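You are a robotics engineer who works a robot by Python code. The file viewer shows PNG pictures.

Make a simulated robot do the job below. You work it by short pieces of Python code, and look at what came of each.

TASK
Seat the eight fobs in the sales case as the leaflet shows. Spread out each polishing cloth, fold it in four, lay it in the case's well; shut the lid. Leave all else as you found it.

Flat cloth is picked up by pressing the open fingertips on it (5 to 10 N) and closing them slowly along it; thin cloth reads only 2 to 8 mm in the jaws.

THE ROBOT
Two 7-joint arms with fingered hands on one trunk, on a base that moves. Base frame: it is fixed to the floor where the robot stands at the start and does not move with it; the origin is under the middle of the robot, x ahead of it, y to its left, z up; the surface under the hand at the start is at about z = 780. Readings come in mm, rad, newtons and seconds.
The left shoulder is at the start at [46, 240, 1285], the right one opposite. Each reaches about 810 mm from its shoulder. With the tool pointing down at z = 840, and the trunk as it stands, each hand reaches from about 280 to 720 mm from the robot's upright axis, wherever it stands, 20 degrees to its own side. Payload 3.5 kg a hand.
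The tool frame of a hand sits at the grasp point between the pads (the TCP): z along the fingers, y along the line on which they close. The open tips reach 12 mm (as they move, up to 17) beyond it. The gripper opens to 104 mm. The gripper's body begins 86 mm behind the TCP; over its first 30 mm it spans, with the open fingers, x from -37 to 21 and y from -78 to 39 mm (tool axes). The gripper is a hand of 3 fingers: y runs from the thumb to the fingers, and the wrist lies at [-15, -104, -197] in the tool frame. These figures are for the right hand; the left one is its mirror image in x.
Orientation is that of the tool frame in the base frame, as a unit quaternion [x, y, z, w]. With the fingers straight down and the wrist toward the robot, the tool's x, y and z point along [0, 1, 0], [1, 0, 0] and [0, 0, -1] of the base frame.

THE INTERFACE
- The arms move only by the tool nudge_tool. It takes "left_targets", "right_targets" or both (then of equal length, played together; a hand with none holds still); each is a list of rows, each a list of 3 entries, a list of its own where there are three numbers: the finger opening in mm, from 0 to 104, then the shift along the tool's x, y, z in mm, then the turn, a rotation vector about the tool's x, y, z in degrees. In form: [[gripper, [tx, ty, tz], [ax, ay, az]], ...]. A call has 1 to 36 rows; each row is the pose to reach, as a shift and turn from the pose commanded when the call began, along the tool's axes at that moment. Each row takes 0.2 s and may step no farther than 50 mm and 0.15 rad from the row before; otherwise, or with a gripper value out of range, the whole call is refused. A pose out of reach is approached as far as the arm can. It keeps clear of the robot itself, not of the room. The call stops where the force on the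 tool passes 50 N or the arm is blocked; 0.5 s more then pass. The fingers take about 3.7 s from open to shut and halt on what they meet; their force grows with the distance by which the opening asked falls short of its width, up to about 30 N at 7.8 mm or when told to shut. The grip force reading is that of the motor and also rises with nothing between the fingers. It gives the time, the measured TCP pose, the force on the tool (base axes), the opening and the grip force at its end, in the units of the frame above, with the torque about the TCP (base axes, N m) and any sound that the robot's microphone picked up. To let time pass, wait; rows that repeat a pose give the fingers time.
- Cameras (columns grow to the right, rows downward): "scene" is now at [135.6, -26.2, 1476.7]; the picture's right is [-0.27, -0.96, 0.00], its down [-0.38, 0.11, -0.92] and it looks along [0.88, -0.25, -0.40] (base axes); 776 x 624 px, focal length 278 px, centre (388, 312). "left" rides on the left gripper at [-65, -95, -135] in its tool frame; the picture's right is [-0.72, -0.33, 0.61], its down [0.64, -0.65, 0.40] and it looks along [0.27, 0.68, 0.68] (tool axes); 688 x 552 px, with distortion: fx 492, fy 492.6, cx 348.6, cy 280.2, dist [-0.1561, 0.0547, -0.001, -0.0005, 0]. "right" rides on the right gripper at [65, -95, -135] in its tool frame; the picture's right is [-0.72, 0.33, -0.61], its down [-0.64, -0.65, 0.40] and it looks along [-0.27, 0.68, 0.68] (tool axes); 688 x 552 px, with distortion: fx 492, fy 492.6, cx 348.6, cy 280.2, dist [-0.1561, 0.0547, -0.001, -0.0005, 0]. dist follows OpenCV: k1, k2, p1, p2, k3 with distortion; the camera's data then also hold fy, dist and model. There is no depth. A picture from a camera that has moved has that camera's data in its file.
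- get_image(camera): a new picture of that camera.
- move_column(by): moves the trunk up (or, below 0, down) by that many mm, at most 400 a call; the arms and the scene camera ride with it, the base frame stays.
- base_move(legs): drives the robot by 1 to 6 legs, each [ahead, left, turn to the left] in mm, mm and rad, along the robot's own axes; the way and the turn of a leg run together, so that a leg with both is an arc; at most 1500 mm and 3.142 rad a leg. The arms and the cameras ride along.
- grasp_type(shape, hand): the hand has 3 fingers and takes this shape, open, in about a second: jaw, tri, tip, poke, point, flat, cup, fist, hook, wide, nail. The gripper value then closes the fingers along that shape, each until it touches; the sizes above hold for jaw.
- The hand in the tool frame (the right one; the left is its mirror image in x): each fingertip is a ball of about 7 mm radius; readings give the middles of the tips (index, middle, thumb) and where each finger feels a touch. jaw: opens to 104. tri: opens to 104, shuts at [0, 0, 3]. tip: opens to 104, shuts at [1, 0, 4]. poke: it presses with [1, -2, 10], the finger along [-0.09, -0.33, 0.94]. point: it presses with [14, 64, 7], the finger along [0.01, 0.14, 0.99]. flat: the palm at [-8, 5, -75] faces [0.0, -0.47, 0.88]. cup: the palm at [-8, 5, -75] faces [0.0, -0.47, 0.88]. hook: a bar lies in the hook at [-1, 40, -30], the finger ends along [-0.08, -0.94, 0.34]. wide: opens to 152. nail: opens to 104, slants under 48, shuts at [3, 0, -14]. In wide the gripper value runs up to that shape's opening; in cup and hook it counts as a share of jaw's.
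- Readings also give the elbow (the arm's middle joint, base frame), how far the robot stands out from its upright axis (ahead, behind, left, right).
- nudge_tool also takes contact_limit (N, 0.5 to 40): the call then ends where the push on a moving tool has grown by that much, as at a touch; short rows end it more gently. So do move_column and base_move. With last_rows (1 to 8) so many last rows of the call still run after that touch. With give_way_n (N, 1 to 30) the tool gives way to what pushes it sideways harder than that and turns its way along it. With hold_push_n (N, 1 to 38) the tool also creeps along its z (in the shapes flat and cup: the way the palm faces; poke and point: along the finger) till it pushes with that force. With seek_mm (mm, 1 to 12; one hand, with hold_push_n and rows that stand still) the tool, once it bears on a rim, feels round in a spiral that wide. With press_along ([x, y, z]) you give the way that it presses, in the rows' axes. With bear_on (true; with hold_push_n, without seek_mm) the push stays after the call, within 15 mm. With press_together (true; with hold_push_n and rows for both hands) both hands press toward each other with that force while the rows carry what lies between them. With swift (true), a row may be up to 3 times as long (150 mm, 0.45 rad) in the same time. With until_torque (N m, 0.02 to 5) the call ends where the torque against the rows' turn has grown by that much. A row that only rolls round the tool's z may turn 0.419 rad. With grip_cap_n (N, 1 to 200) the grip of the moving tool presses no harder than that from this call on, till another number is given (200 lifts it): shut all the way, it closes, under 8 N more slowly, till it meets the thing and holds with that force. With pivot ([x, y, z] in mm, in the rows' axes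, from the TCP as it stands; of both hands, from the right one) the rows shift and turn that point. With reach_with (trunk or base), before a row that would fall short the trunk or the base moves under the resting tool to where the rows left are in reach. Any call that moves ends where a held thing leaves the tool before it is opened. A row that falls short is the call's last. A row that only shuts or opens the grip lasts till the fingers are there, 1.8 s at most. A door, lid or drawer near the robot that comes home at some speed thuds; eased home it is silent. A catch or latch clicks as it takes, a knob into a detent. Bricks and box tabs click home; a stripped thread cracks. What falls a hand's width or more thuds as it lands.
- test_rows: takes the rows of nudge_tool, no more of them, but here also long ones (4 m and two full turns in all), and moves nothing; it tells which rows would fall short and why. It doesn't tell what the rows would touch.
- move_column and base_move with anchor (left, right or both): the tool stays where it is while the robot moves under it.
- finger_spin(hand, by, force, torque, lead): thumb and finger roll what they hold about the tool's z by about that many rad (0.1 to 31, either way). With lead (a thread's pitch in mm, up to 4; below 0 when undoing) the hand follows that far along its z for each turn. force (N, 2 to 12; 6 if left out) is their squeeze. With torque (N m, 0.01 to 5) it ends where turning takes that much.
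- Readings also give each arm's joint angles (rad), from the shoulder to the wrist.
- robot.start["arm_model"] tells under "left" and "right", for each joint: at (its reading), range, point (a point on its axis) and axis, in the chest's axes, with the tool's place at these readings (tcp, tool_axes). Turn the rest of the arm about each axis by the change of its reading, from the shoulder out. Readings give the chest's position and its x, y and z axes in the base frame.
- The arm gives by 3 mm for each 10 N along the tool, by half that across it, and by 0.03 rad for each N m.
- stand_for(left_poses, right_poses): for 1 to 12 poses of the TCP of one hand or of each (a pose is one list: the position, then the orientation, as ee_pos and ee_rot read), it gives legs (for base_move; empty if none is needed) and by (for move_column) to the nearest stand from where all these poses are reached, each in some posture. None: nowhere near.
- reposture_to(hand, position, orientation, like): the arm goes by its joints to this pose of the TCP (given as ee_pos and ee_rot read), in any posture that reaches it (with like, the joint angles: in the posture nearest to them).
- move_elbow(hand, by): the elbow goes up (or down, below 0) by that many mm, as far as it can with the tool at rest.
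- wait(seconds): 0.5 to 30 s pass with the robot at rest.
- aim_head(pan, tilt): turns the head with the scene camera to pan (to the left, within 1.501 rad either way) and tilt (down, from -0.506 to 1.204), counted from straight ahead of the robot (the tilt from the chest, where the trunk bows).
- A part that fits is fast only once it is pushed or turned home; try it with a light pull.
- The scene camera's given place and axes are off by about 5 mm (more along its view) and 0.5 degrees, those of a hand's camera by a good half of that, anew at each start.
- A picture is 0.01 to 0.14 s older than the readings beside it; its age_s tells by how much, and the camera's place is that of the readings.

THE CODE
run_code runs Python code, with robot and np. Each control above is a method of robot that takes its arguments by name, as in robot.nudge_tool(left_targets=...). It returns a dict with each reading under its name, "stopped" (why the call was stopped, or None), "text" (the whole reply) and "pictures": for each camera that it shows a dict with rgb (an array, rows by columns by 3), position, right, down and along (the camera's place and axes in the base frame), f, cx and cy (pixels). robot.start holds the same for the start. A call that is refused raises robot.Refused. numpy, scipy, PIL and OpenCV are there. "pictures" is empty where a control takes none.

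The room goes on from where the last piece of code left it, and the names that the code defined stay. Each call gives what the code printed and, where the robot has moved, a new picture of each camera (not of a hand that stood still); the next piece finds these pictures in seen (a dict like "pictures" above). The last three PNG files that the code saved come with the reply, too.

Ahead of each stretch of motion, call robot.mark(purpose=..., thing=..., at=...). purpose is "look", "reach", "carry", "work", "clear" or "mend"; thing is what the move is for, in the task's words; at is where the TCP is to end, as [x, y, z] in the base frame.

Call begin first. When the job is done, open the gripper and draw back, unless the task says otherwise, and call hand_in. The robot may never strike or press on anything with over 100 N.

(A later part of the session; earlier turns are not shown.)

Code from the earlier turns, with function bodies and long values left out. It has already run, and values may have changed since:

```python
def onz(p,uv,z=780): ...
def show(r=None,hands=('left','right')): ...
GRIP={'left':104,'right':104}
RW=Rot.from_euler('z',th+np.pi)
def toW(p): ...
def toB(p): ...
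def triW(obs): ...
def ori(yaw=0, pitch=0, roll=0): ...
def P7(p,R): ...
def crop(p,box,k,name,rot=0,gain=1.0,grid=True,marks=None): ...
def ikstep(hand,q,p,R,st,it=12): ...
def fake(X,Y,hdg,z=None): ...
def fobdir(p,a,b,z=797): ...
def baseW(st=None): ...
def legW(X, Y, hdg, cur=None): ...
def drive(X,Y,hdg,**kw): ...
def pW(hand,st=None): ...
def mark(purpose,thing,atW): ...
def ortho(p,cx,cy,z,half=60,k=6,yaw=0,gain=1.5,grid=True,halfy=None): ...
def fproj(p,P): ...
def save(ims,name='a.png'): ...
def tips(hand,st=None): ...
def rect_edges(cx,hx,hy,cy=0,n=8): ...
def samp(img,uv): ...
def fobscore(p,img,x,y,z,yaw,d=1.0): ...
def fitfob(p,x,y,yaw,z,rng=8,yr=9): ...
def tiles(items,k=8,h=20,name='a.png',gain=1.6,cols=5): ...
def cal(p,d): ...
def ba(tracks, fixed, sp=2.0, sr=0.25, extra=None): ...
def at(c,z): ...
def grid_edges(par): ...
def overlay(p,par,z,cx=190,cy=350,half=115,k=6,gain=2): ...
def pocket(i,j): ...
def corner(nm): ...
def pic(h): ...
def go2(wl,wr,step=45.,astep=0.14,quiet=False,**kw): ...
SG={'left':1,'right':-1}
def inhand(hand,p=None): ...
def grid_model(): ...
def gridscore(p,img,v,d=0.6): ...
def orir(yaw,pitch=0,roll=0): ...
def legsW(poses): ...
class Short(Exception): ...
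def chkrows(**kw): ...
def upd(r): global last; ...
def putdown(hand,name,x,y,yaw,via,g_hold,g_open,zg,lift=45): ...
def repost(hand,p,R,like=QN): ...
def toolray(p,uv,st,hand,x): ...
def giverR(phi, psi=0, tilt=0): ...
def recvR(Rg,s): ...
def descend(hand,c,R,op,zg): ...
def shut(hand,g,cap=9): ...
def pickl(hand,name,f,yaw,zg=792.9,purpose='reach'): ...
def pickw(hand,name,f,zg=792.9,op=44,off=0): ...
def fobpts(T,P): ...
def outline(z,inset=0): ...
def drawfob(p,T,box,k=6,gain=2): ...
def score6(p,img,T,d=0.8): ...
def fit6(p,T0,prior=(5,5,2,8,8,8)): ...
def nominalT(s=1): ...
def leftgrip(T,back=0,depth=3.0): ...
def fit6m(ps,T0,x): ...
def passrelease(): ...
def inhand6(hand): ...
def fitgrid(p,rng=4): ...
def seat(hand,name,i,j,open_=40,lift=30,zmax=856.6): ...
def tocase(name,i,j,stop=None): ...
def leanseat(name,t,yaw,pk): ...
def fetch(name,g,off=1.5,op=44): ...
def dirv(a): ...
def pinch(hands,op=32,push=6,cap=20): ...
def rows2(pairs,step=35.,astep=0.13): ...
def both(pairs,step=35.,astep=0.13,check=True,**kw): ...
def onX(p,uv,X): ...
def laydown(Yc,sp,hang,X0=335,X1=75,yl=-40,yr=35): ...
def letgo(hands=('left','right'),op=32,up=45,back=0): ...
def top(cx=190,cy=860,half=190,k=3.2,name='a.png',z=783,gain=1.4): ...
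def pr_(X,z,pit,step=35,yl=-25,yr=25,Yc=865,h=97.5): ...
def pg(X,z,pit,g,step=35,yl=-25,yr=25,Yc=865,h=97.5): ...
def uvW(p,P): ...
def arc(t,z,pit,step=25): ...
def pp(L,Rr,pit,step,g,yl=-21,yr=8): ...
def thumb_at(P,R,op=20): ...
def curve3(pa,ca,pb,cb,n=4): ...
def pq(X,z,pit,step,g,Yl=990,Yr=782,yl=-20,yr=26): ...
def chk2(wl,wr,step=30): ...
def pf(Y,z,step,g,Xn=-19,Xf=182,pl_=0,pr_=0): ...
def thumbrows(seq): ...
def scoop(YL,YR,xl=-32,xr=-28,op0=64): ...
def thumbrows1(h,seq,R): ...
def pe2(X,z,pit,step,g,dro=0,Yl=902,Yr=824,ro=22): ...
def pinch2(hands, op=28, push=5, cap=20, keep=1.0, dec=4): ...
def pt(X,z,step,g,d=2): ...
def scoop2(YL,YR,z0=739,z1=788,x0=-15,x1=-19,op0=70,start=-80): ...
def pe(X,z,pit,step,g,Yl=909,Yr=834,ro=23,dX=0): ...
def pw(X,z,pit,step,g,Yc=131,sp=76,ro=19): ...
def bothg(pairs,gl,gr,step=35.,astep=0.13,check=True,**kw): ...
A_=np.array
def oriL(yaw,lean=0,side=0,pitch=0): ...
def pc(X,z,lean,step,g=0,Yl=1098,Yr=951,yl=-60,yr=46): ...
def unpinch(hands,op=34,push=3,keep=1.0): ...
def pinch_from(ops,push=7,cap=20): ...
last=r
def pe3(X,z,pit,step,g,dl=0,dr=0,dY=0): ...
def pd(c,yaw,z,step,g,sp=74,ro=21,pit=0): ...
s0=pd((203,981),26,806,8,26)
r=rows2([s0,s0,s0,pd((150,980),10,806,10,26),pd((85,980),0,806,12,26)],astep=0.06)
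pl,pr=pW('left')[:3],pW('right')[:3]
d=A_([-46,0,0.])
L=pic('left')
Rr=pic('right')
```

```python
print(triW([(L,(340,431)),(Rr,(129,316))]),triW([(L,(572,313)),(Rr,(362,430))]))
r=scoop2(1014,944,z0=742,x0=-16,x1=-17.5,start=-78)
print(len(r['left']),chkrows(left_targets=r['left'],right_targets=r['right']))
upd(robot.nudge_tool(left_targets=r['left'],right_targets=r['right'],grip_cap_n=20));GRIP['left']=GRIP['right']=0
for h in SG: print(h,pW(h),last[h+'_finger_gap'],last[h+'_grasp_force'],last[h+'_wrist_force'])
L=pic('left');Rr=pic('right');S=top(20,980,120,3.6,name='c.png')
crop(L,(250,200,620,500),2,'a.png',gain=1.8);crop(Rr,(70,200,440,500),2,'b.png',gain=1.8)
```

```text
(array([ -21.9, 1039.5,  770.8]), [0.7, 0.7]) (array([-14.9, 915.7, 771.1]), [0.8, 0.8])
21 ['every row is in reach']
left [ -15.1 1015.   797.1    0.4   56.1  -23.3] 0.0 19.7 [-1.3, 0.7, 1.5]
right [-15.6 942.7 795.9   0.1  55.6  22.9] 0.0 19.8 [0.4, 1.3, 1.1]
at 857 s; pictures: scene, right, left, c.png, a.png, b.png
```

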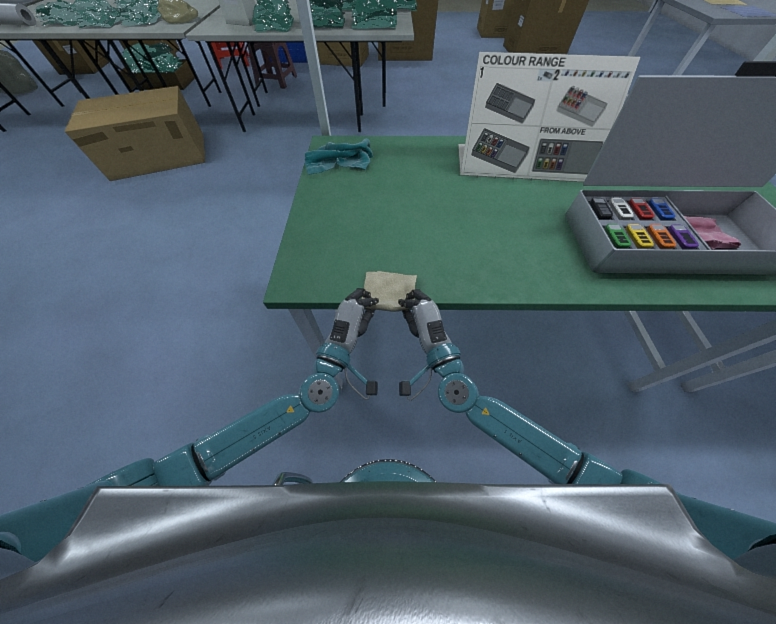

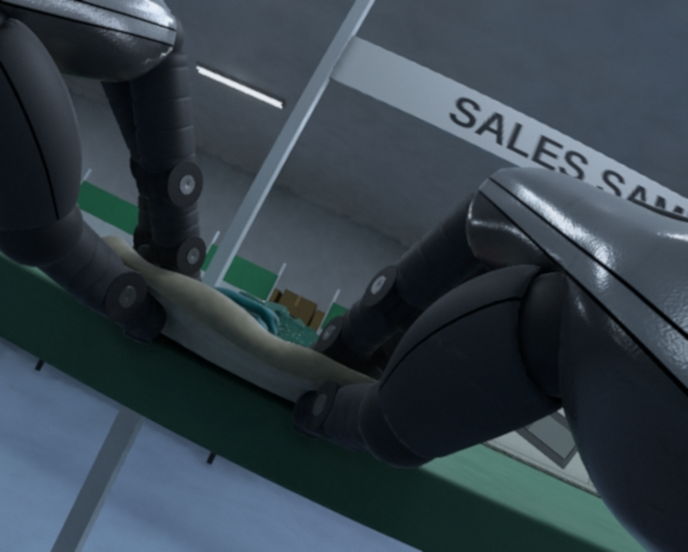

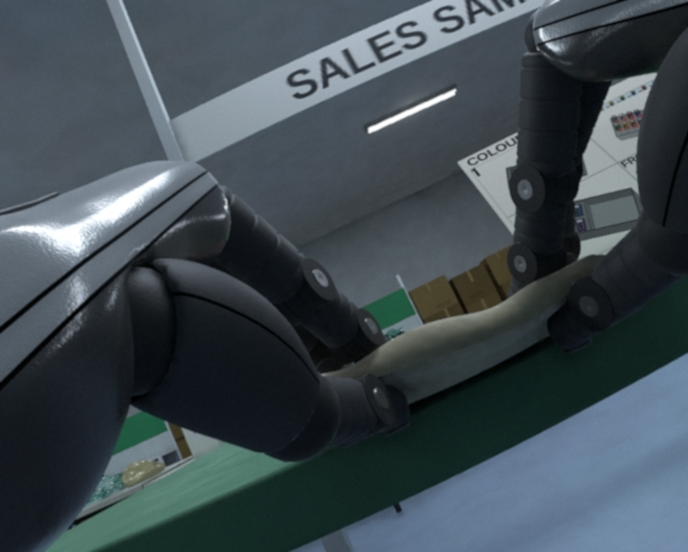

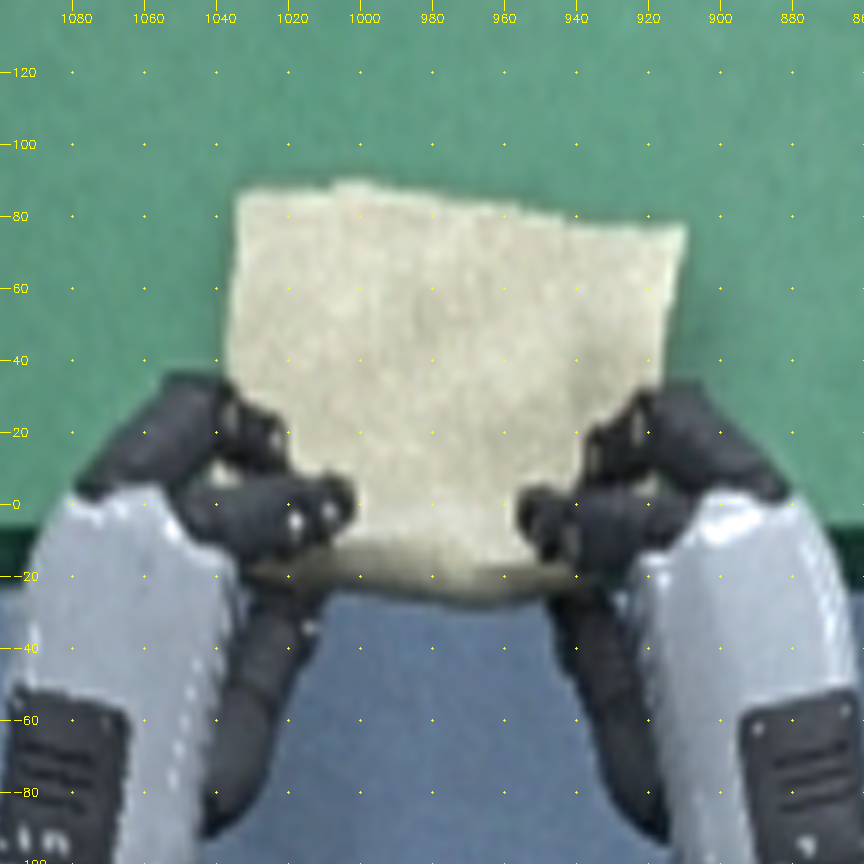

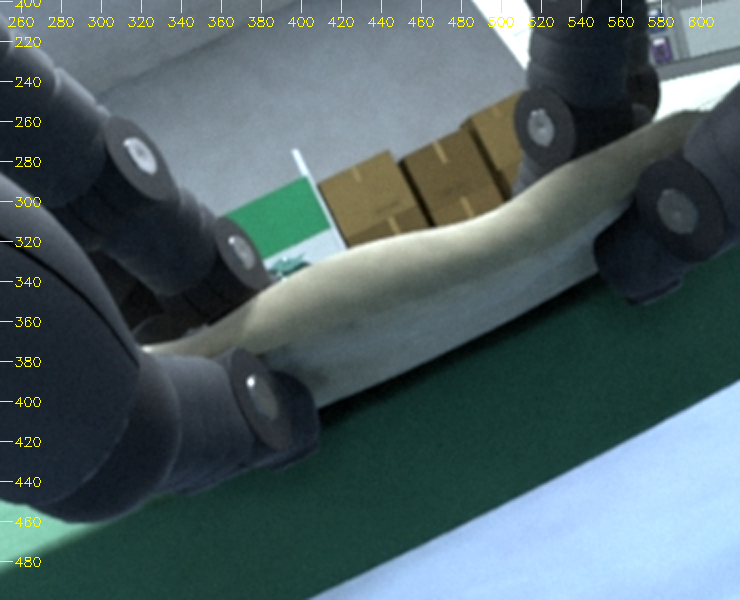

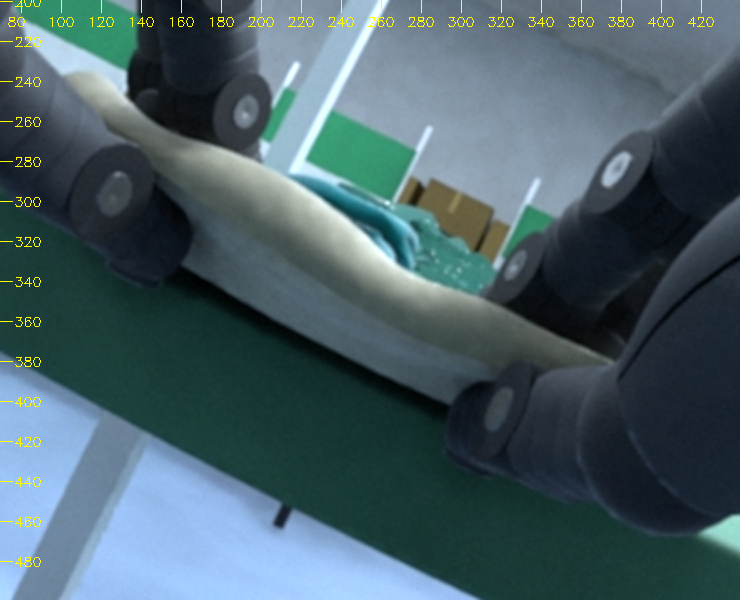

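```python
mark('carry','folded cream cloth',[45,131,1000])
def pw2(X,z,pit,step,g,Yc=979,sp=73,ro=23): return pw(X,z,pit,step,g,Yc,sp,ro)
both([pw2(-12,812,52,10,0),pw2(5,870,36,18,0),pw2(-20,940,22,22,0,ro=21),pw2(-85,1000,12,25,0,ro=19)],astep=0.1)
L=pic('left');crop(L,(250,200,688,552),2,'a.png',gain=1.6)
upd(robot.base_move(legs=legsW([(-470,560,0),(-385,135,0)])));print(baseW(),pW('left'),pW('right'))
S=top(180,131,140,3.2,name='b.png',z=795)
```

```text
left [ -85.2 1015.9 1000.1   -0.4   11.9  -18.9] gap 0.0 F [ 1.1 -3.4 -0.3] q [0.894, 0.309, -0.82, 2.457, 0.288, -1.906, 1.192]
right [-85.4 943.  999.7  -0.3  12.   19.3] gap 0.0 F [-0.5  1.2  0.4] q [0.829, 0.267, -0.77, 2.471, 0.227, -1.93, 1.122]
[-380.2  140.2    0.3] [ 56.2 178.  999.3  -0.2  11.9 -18.9] [ 55.5 105.3 999.6   0.1  12.1  19.3]
at 866 s; pictures: scene, right, left, a.png, b.png
```

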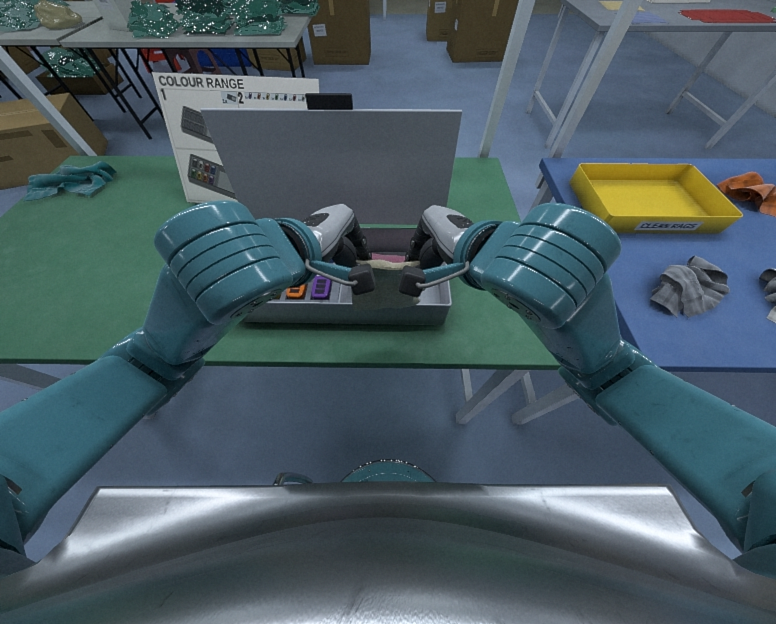

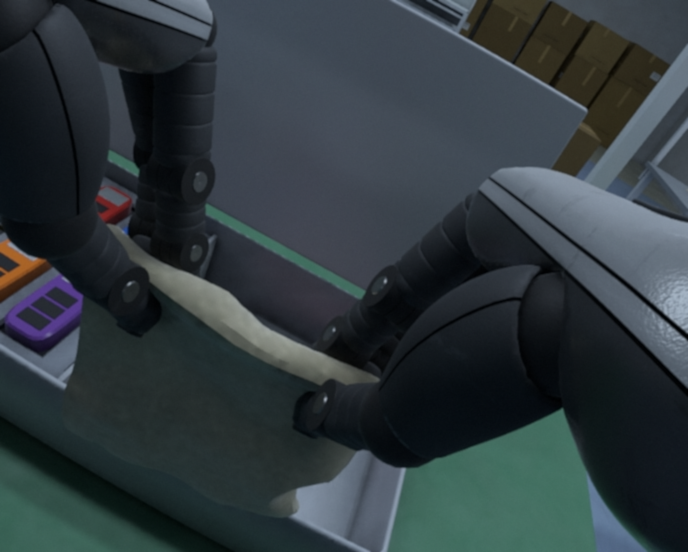

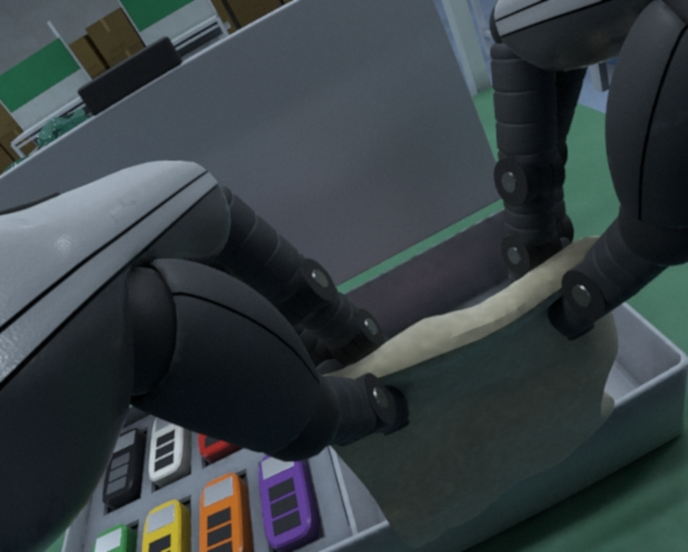

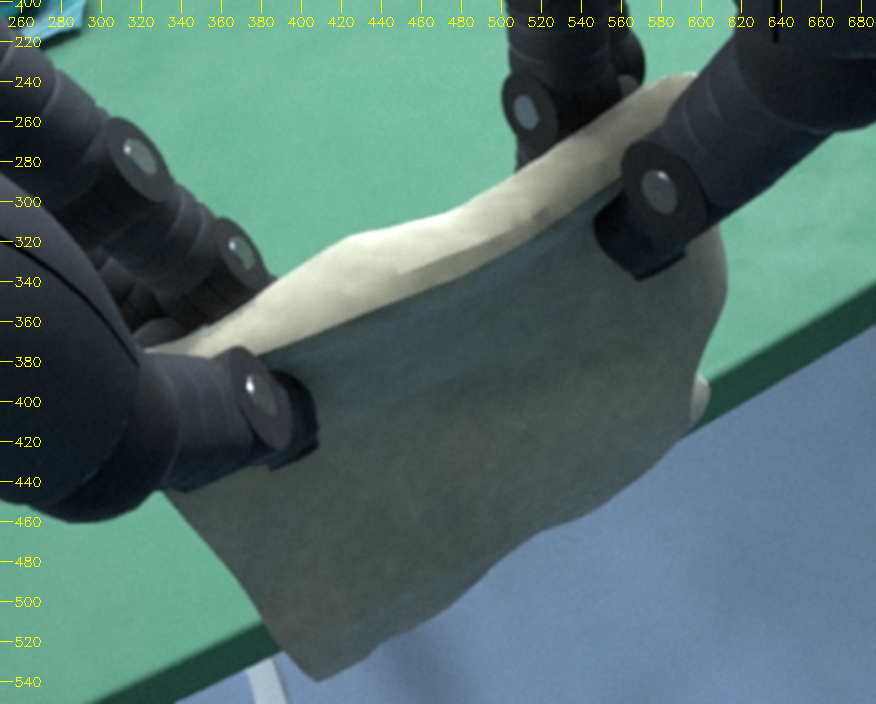

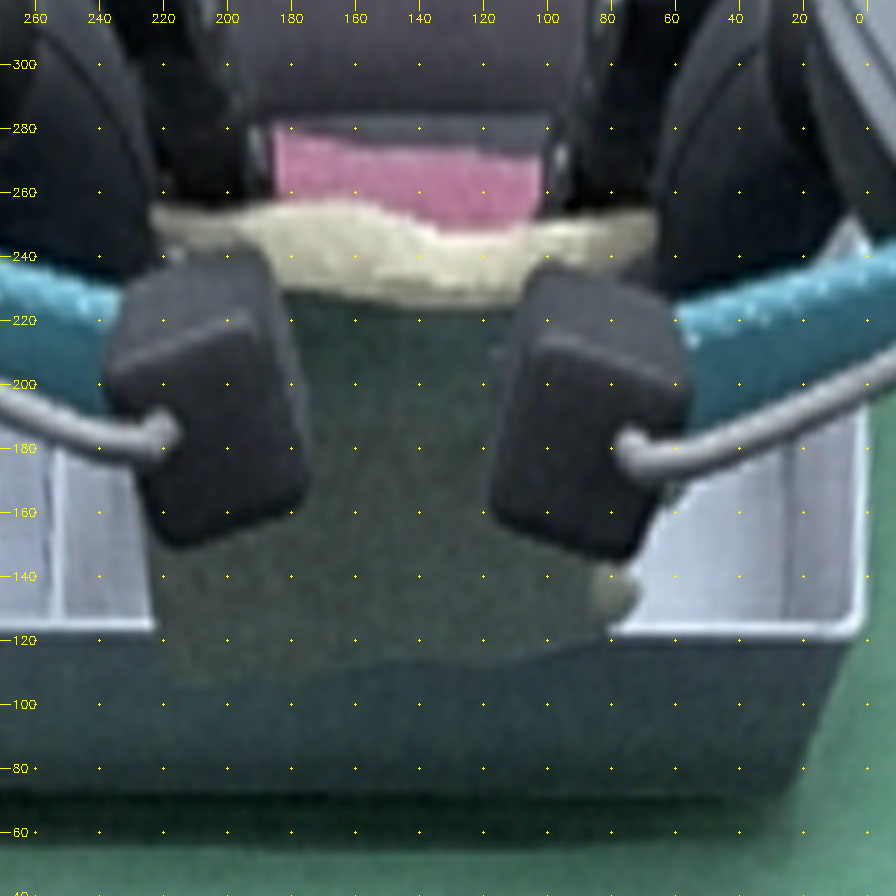

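```python
S=pic('scene');crop(S,(330,215,470,335),6,'a.png',gain=1.3)
print(toW(onz(S,[(451,303),(339,303.5),(443,228)],861)))
L=pic('left');Rr=pic('right')
print(triW([(L,(408,545)),(Rr,(63,415))]),triW([(L,(612,407)),(Rr,(296,513))]))
```

```text
[[ 81.8  18.8 861. ]
 [ 78.7 236.8 861. ]
 [295.8  13.7 861. ]]
(array([ 40.3, 201.3, 908.3]), [0.9, 0.9]) (array([ 67.7,  79.8, 880.8]), [1.4, 1.4])
at 866 s; pictures: a.png
```

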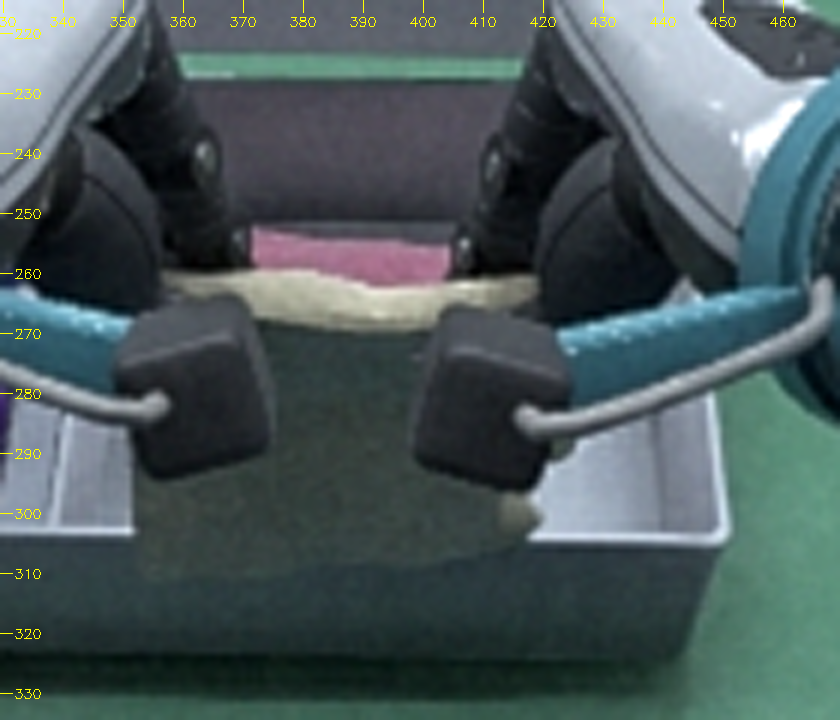

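```python
mark('carry','folded cream cloth',[226,132,826])
def pw3(X,z,pit,step,g,Yc=132,sp=73,ro=19): return pw(X,z,pit,step,g,Yc,sp,ro)
both([pw3(46,940,12,20,0),pw3(58,908,12,14,0),pw3(112,898,10,16,0),pw3(155,878,6,14,0),pw3(185,852,2,12,0),pw3(205,834,-2,10,0),pw3(226,826,-6,10,0)],astep=0.1)
S=pic('scene');crop(S,(330,215,470,335),6,'a.png',gain=1.3)
```

```text
left [225.  168.2 825.6  -0.1  -6.  -19.2] gap 0.0 F [ 0.6 -1.9  0.4] q [0.972, 0.213, -0.853, 1.384, 0.536, -1.215, 0.909]
right [225.5  95.7 826.6  -0.   -6.   18.9] gap 0.0 F [0.1 1.7 1.2] q [0.908, 0.234, -0.742, 1.438, 0.501, -1.262, 0.845]
at 872 s; pictures: scene, right, left, a.png
```

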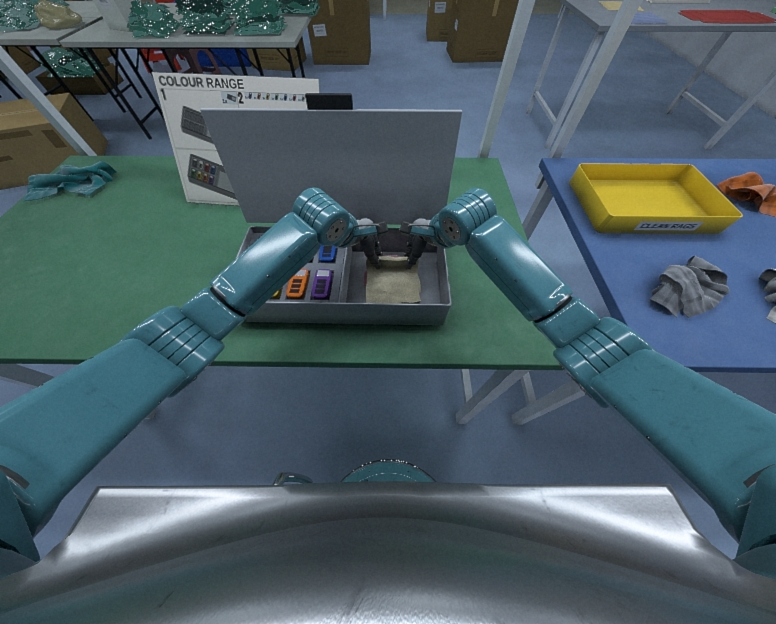

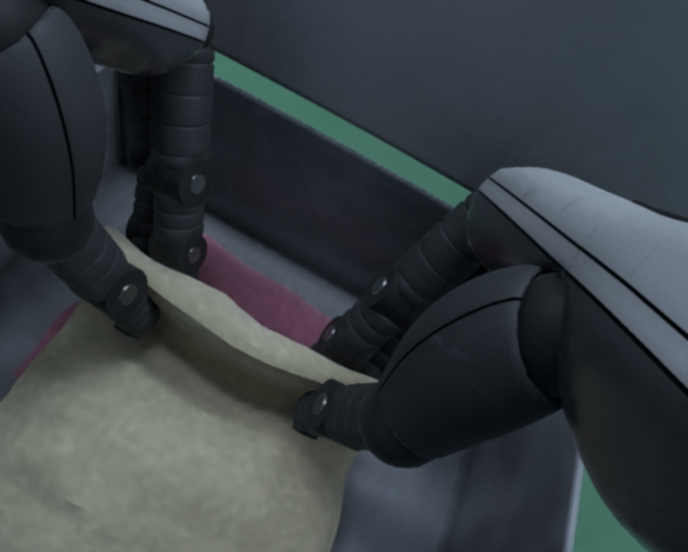

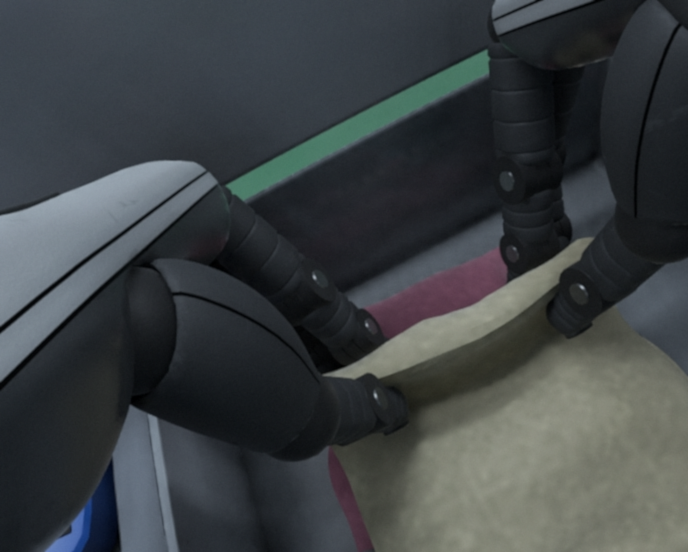

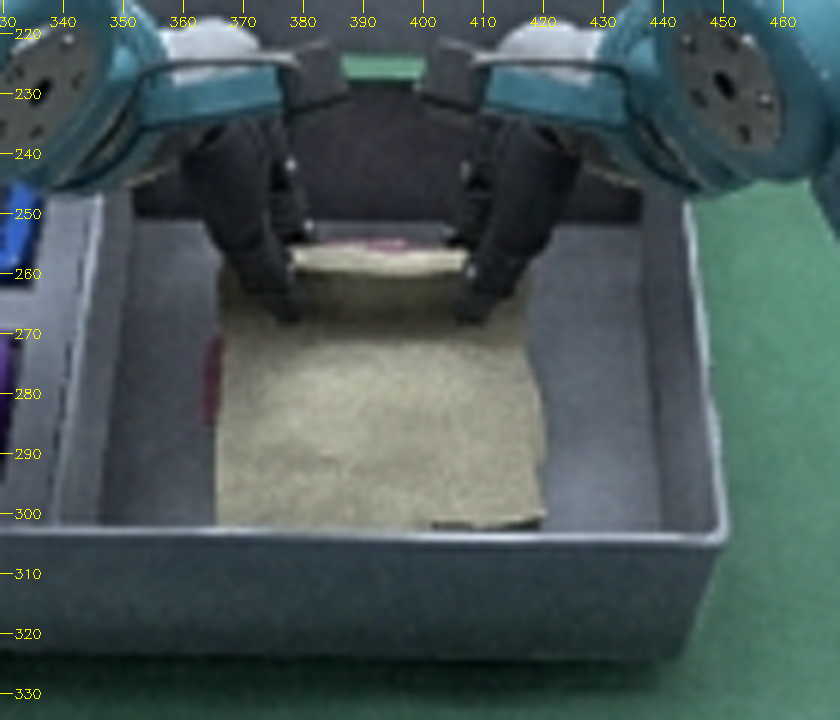

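```python
mark('clear','folded cream cloth',[190,132,950])
both([pw3(226,824,-6,10,18),pw3(228,823,-6,10,18),pw3(243,822,4,8,18),pw3(252,828,14,8,18),pw3(250,858,16,12,20),pw3(190,950,8,25,24)],astep=0.1)
S=pic('scene');crop(S,(330,215,470,335),6,'a.png',gain=1.3)
```

```text
left [190.  168.6 949.6   0.3   7.9 -19. ] gap 24.5 F [ 1.   0.4 -0.4] q [0.988, 0.298, -0.813, 1.881, 0.393, -1.466, 1.054]
right [190.4  94.4 949.5  -0.    8.   19.1] gap 24.5 F [-0.2 -1.1  0.8] q [0.913, 0.318, -0.705, 1.929, 0.382, -1.492, 0.976]
at 875 s; pictures: scene, right, left, a.png
```

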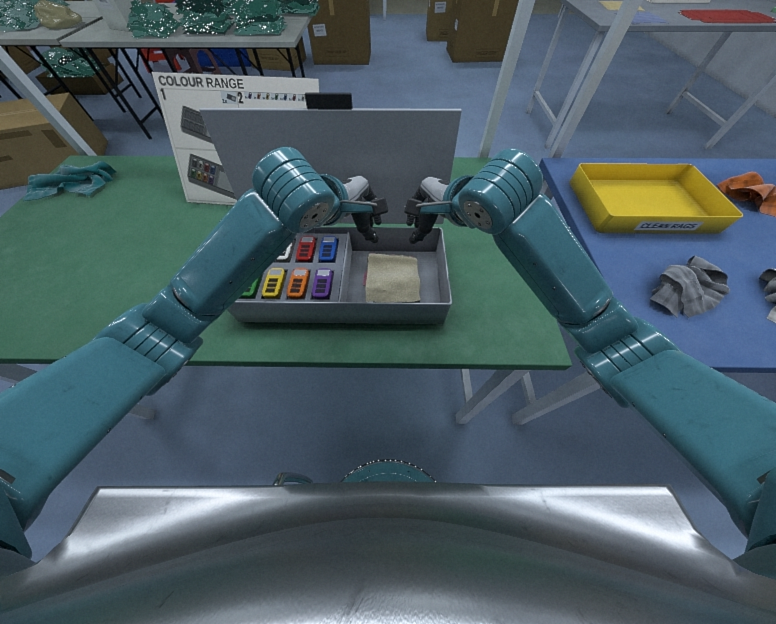

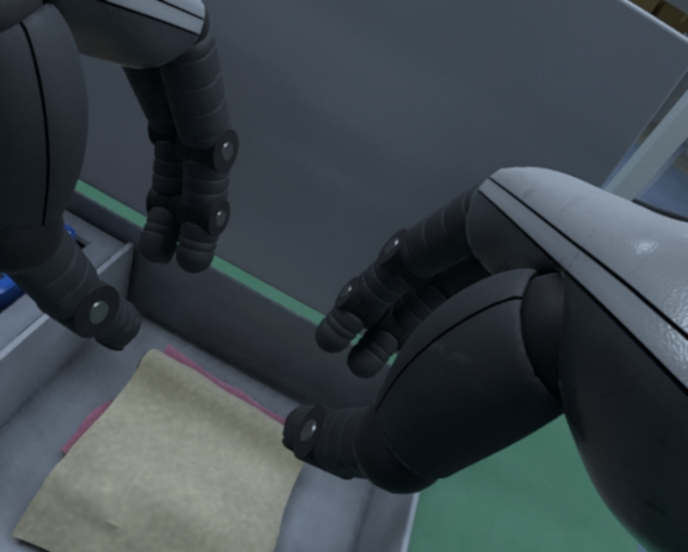

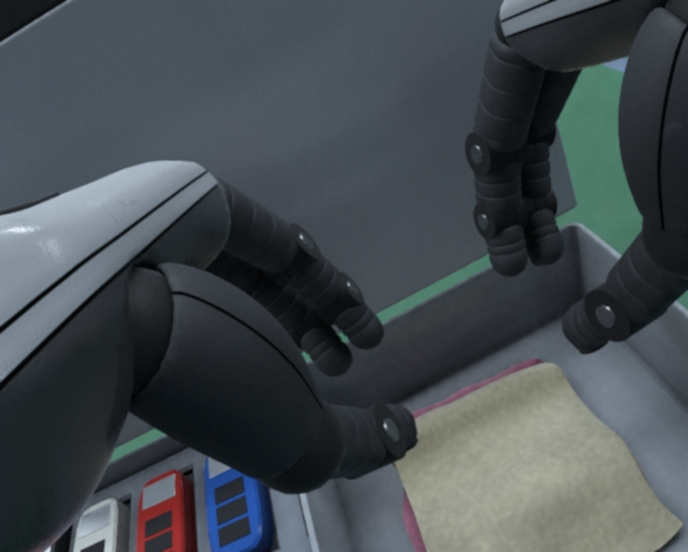

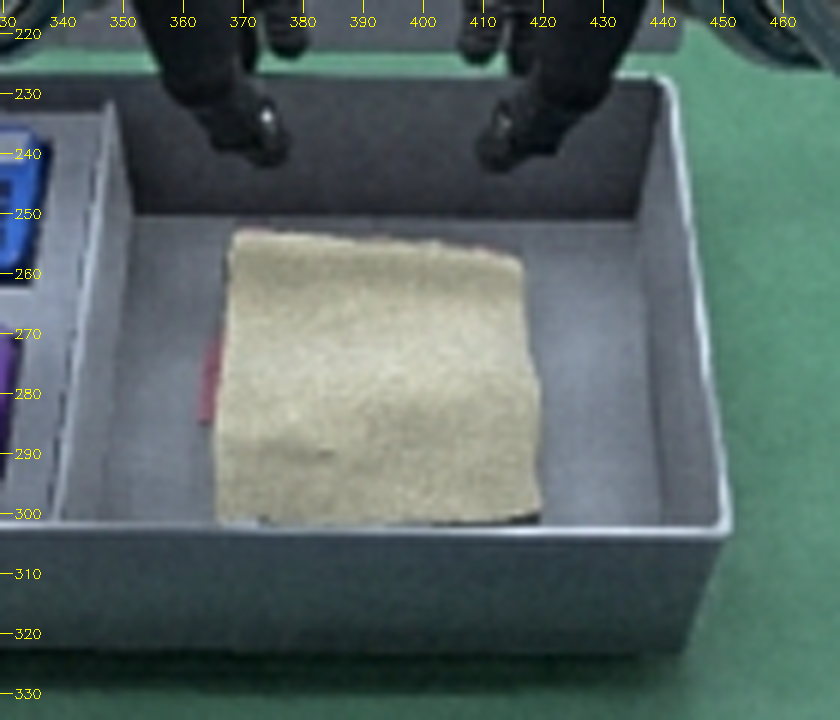

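```python
mark('reach','teal polishing cloth',[320,1140,950])
upd(robot.base_move(legs=legsW([(-380,620,0),(-262,1125,0)])));show(hands=[]);print(baseW(),pW('left'),pW('right'),last['stands out'])
S=pic('scene');L=pic('left');Rr=pic('right')
```

```text
t 880.9 stopped None | base [1648.5, -679.7, -2.864] chest [1592.0, -694.9, 1167.0]
[-258.  1115.1   -0.4] [ 308.4 1136.1  949.7   -0.5    8.1  -19. ] [ 308.  1061.4  949.7   -0.8    8.    19.1] [620.0, 240.0, 380.0, 390.0]
at 881 s; pictures: scene, right, left
```

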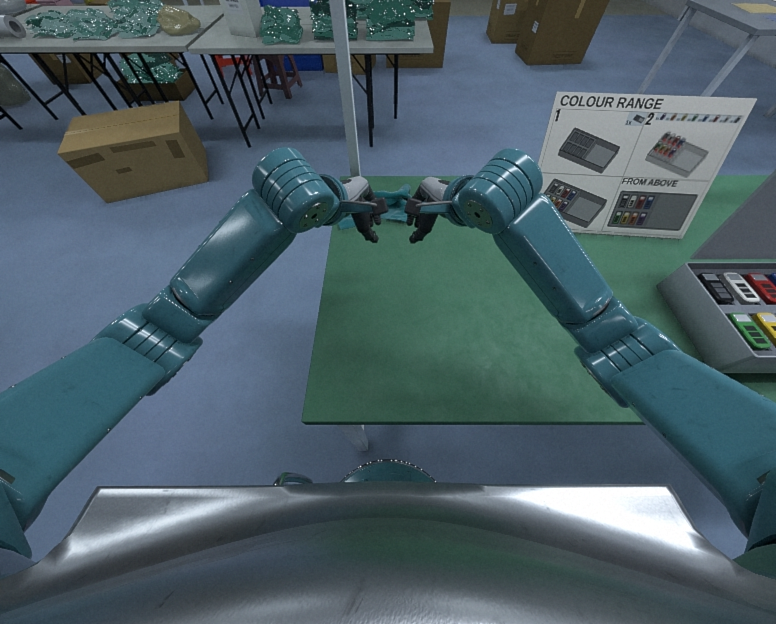

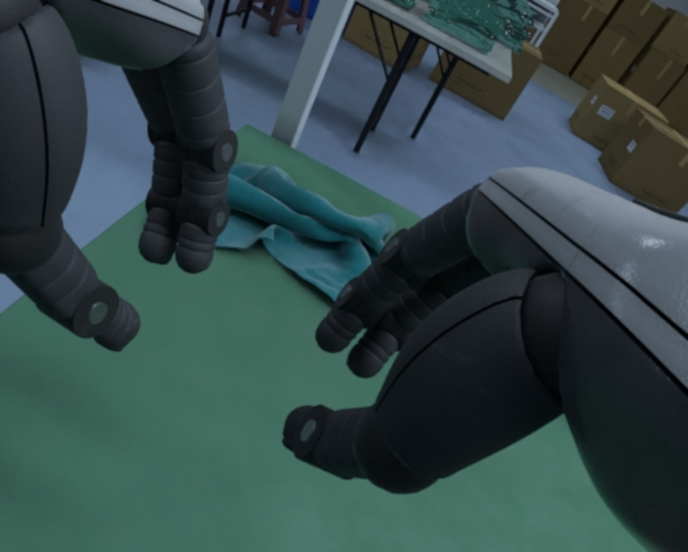

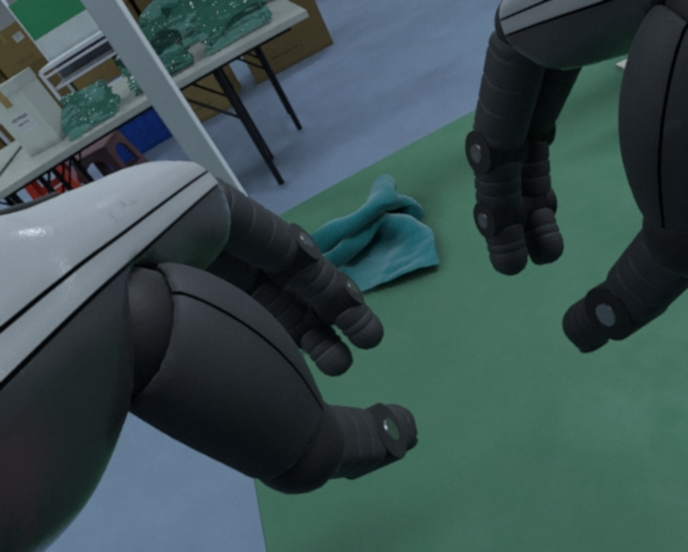

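```python
print('leg foot',toW(onz(S,(363,448),0)),'base front at z 150/250/300',[toW(onz(S,(390,460),z)).round() for z in (150,250,300)])
print('edge',toW(onz(S,[(304,421),(600,423),(339,178)],780)))
print('corner R',toW(onz(L,(438,265),783)),'corner L',toW(onz(S,(339,229),783)))
def P7(p,R): return [float(x) for x in toB(p)]+[float(x) for x in R.as_quat()]
r=robot.stand_for(left_poses=[P7([530,1235,792],ori(-25,0))],right_poses=[P7([548,1072,792],ori(25,0))]);print(r['text'])
for z in (1167,1100,1050,1000):
    st=fake(-215,1140,0,z)
    for h,p,R in (('left',[530,1235,792],ori(-20,0)),('right',[548,1072,792],ori(20,0))):
        q,pts,ep,er=ikstep(h,last[h+'_joint angles'],toB(p),R,st,it=80);print(z,h,q.round(2),round(ep),round(er,2))
```

```text
leg foot [  39.3 1217.8    0. ] base front at z 150/250/300 [array([ -18., 1104.,  150.]), array([ -25., 1105.,  250.]), array([ -29., 1105.,  300.])]
edge [[  -2.6 1262.3  780. ]
 [  -7.9  730.4  780. ]
 [ 745.7 1267.4  780. ]]
corner R [ 524.2 1055.8  783. ] corner L [ 500.  1244.6  783. ]
legs: [[450.0, 450.0, 0.0], [0.0, 0.0, -0.524]]
by: -100.0
1167 left [ 1.4 -0.  -1.1  0.3  1.1 -0.7 -0.1] 20 0.03
1167 right [ 1.4 -0.1 -1.6  0.3  1.4 -0.6  0.1] 37 0.06
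1100 left [ 1.4  0.  -0.9  0.5  0.8 -0.9  0. ] 0 0.0
1100 right [ 1.5 -0.1 -0.9  0.3  0.8 -0.8 -0. ] 12 0.02
1050 left [ 1.5  0.1 -0.9  0.8  0.8 -1.1  0.1] 0 0.0
1050 right [ 1.6 -0.1 -0.8  0.4  0.7 -1.   0. ] 0 0.0
1000 left [ 1.5  0.2 -0.8  1.   0.8 -1.3  0.2] 0 0.0
1000 right [ 1.6  0.  -0.8  0.7  0.7 -1.2  0.1] 0 0.0
at 881 s; pictures: scene
```

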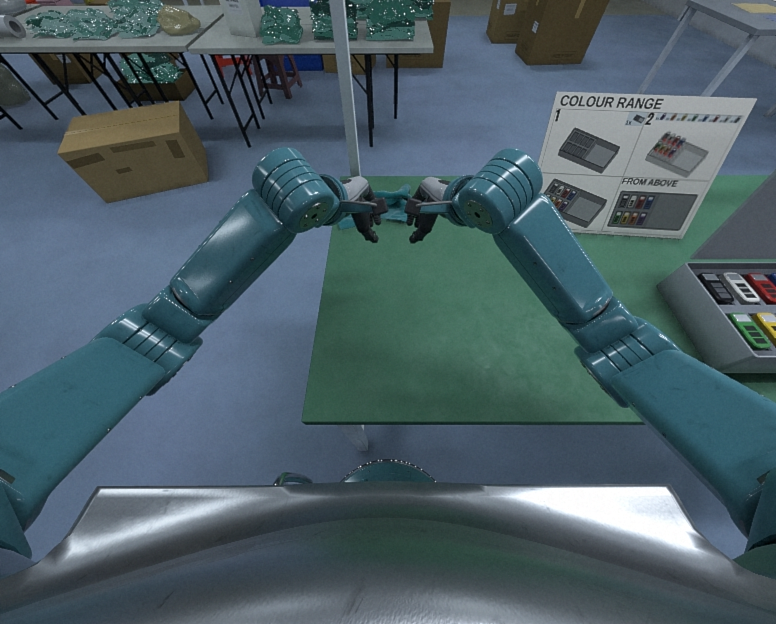

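```python
drive(-226,1122,0)
prs=[(A_([420,1195,900.]),ori(-4,4,-6),A_([425,1070,900.]),ori(4,4,6),35,80),(A_([474,1216,835.]),ori(-5,-2),A_([486,1082,835.]),ori(5,-2),25,100)]
prs2=prs+[(A_([474,1216,797.]),ori(-5,-3),A_([486,1082,797.]),ori(5,-3),12,100)]
r=rows2(prs2);print(chkrows(left_targets=r['left'],right_targets=r['right']))
```

```text
t 882.2 stopped None | base [1618.5, -692.3, -2.852] chest [1563.8, -711.0, 1167.1]
base W [-225.6 1118.7    0.3]
['right hand would fall short: row 10, 11, 12 (row 10: the arm is stretched; short by 6.0 mm and 0.0 rad; the last pose is in reach with the trunk moved by -100.0 mm; with reach_with the robot looks for a place from which the rows are in reach)']
at 882 s; pictures: scene, right, left
```

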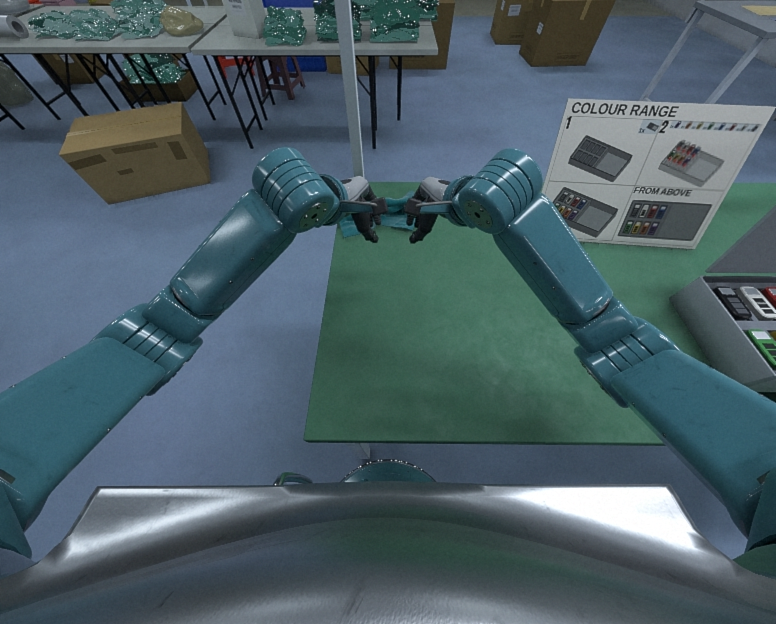

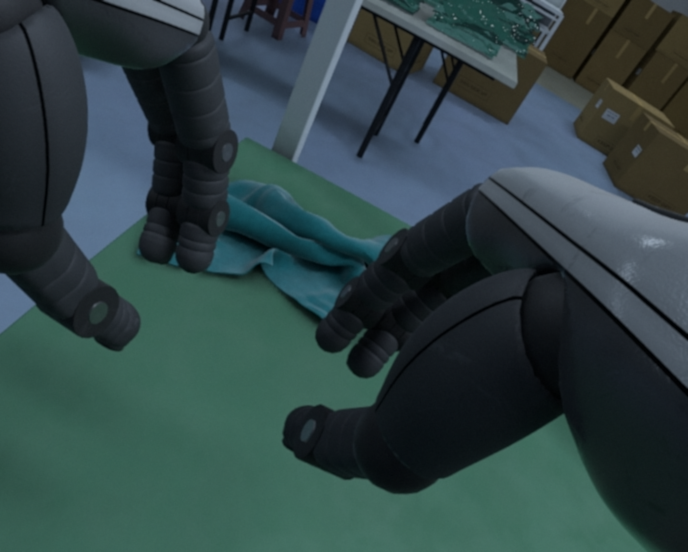

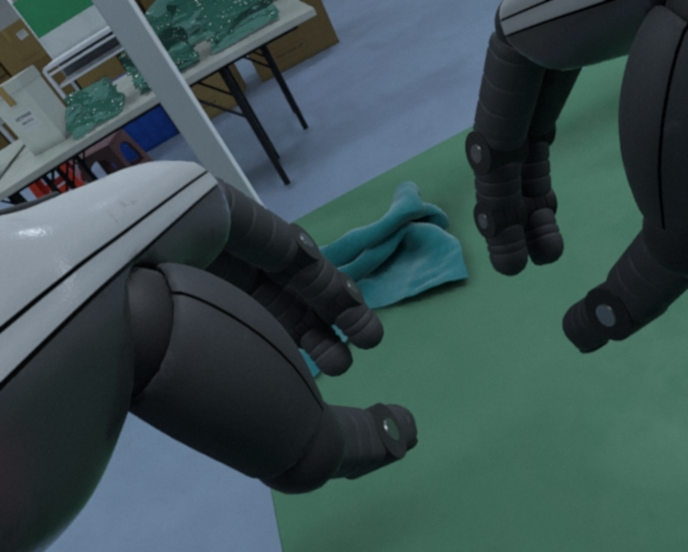

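```python
for ro,yw,X in ((12,0,486),(20,0,486),(20,0,482),(12,0,482),(25,5,486)):
    prs=[(A_([420,1195,900.]),ori(-2,4,-10),A_([425,1070,900.]),ori(0,4,ro),35,80),(A_([472,1216,835.]),ori(-2,-1,-6),A_([X,1080,835.]),ori(yw,0,ro),25,100)]
    prs2=prs+[(A_([472,1216,792.]),ori(-2,-2,-6),A_([X,1080,794.]),ori(yw,-1,ro),12,100)]
    r=rows2(prs2);print(ro,yw,X,chkrows(left_targets=r['left'],right_targets=r['right']))
```

```text
12 0 486 ['every row is in reach']
20 0 486 ['every row is in reach']
20 0 482 ['every row is in reach']
12 0 482 ['every row is in reach']
25 5 486 ['every row is in reach']
at 882 s; pictures: scene
```

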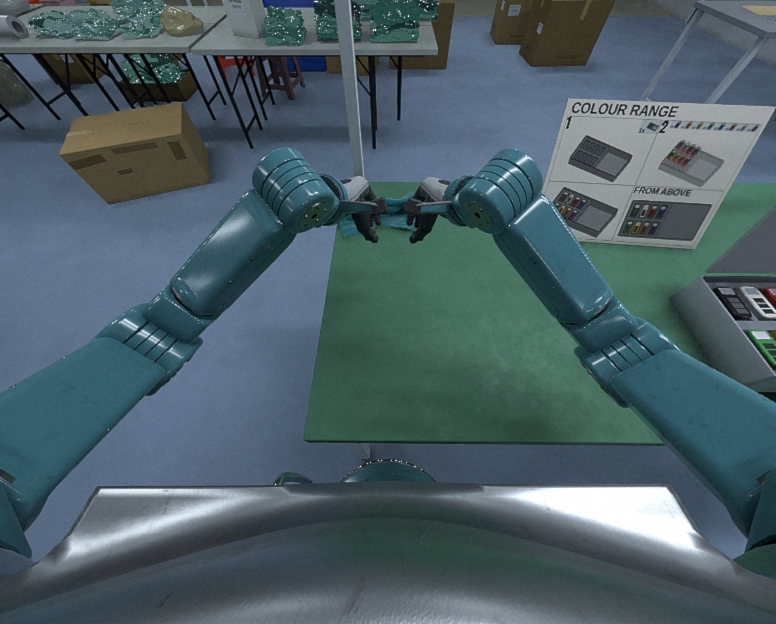

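```python
mark('reach','teal polishing cloth',[480,1150,795])
both([(A_([420,1195,900.]),ori(-2,4,-10),A_([425,1070,900.]),ori(0,4,12),35,100),(A_([470,1216,832.]),ori(-2,-1,-6),A_([482,1080,832.]),ori(0,0,12),22,104)])
L=pic('left');Rr=pic('right');S=pic('scene')
save([ortho(L,560,1150,784,130,3.3,gain=1.8),ortho(Rr,560,1150,784,130,3.3,gain=1.8)],'a.png')
print(last['left_fingertips'],last['right_fingertips'])
```

```text
left [ 470.1 1215.8  831.6   -2.2   -1.    -6.2] gap 100.8 F [ 0.7 -0.8 -1.1] q [1.19, 0.124, -0.85, 0.901, 0.525, -1.063, 0.578]
right [ 481.3 1079.6  831.7    0.     0.1   11.9] gap 97.6 F [-0.1 -0.7  1. ] q [1.196, -0.009, -0.75, 0.754, 0.447, -0.977, 0.618]
[[-5.6, 58.4, 2.8], [10.8, 58.0, 4.1], [0.7, -60.3, 2.1]] [[6.0, 57.4, 3.3], [-11.4, 58.8, 3.4], [-0.4, -60.2, 0.8]]
at 885 s; pictures: scene, right, left, a.png
```

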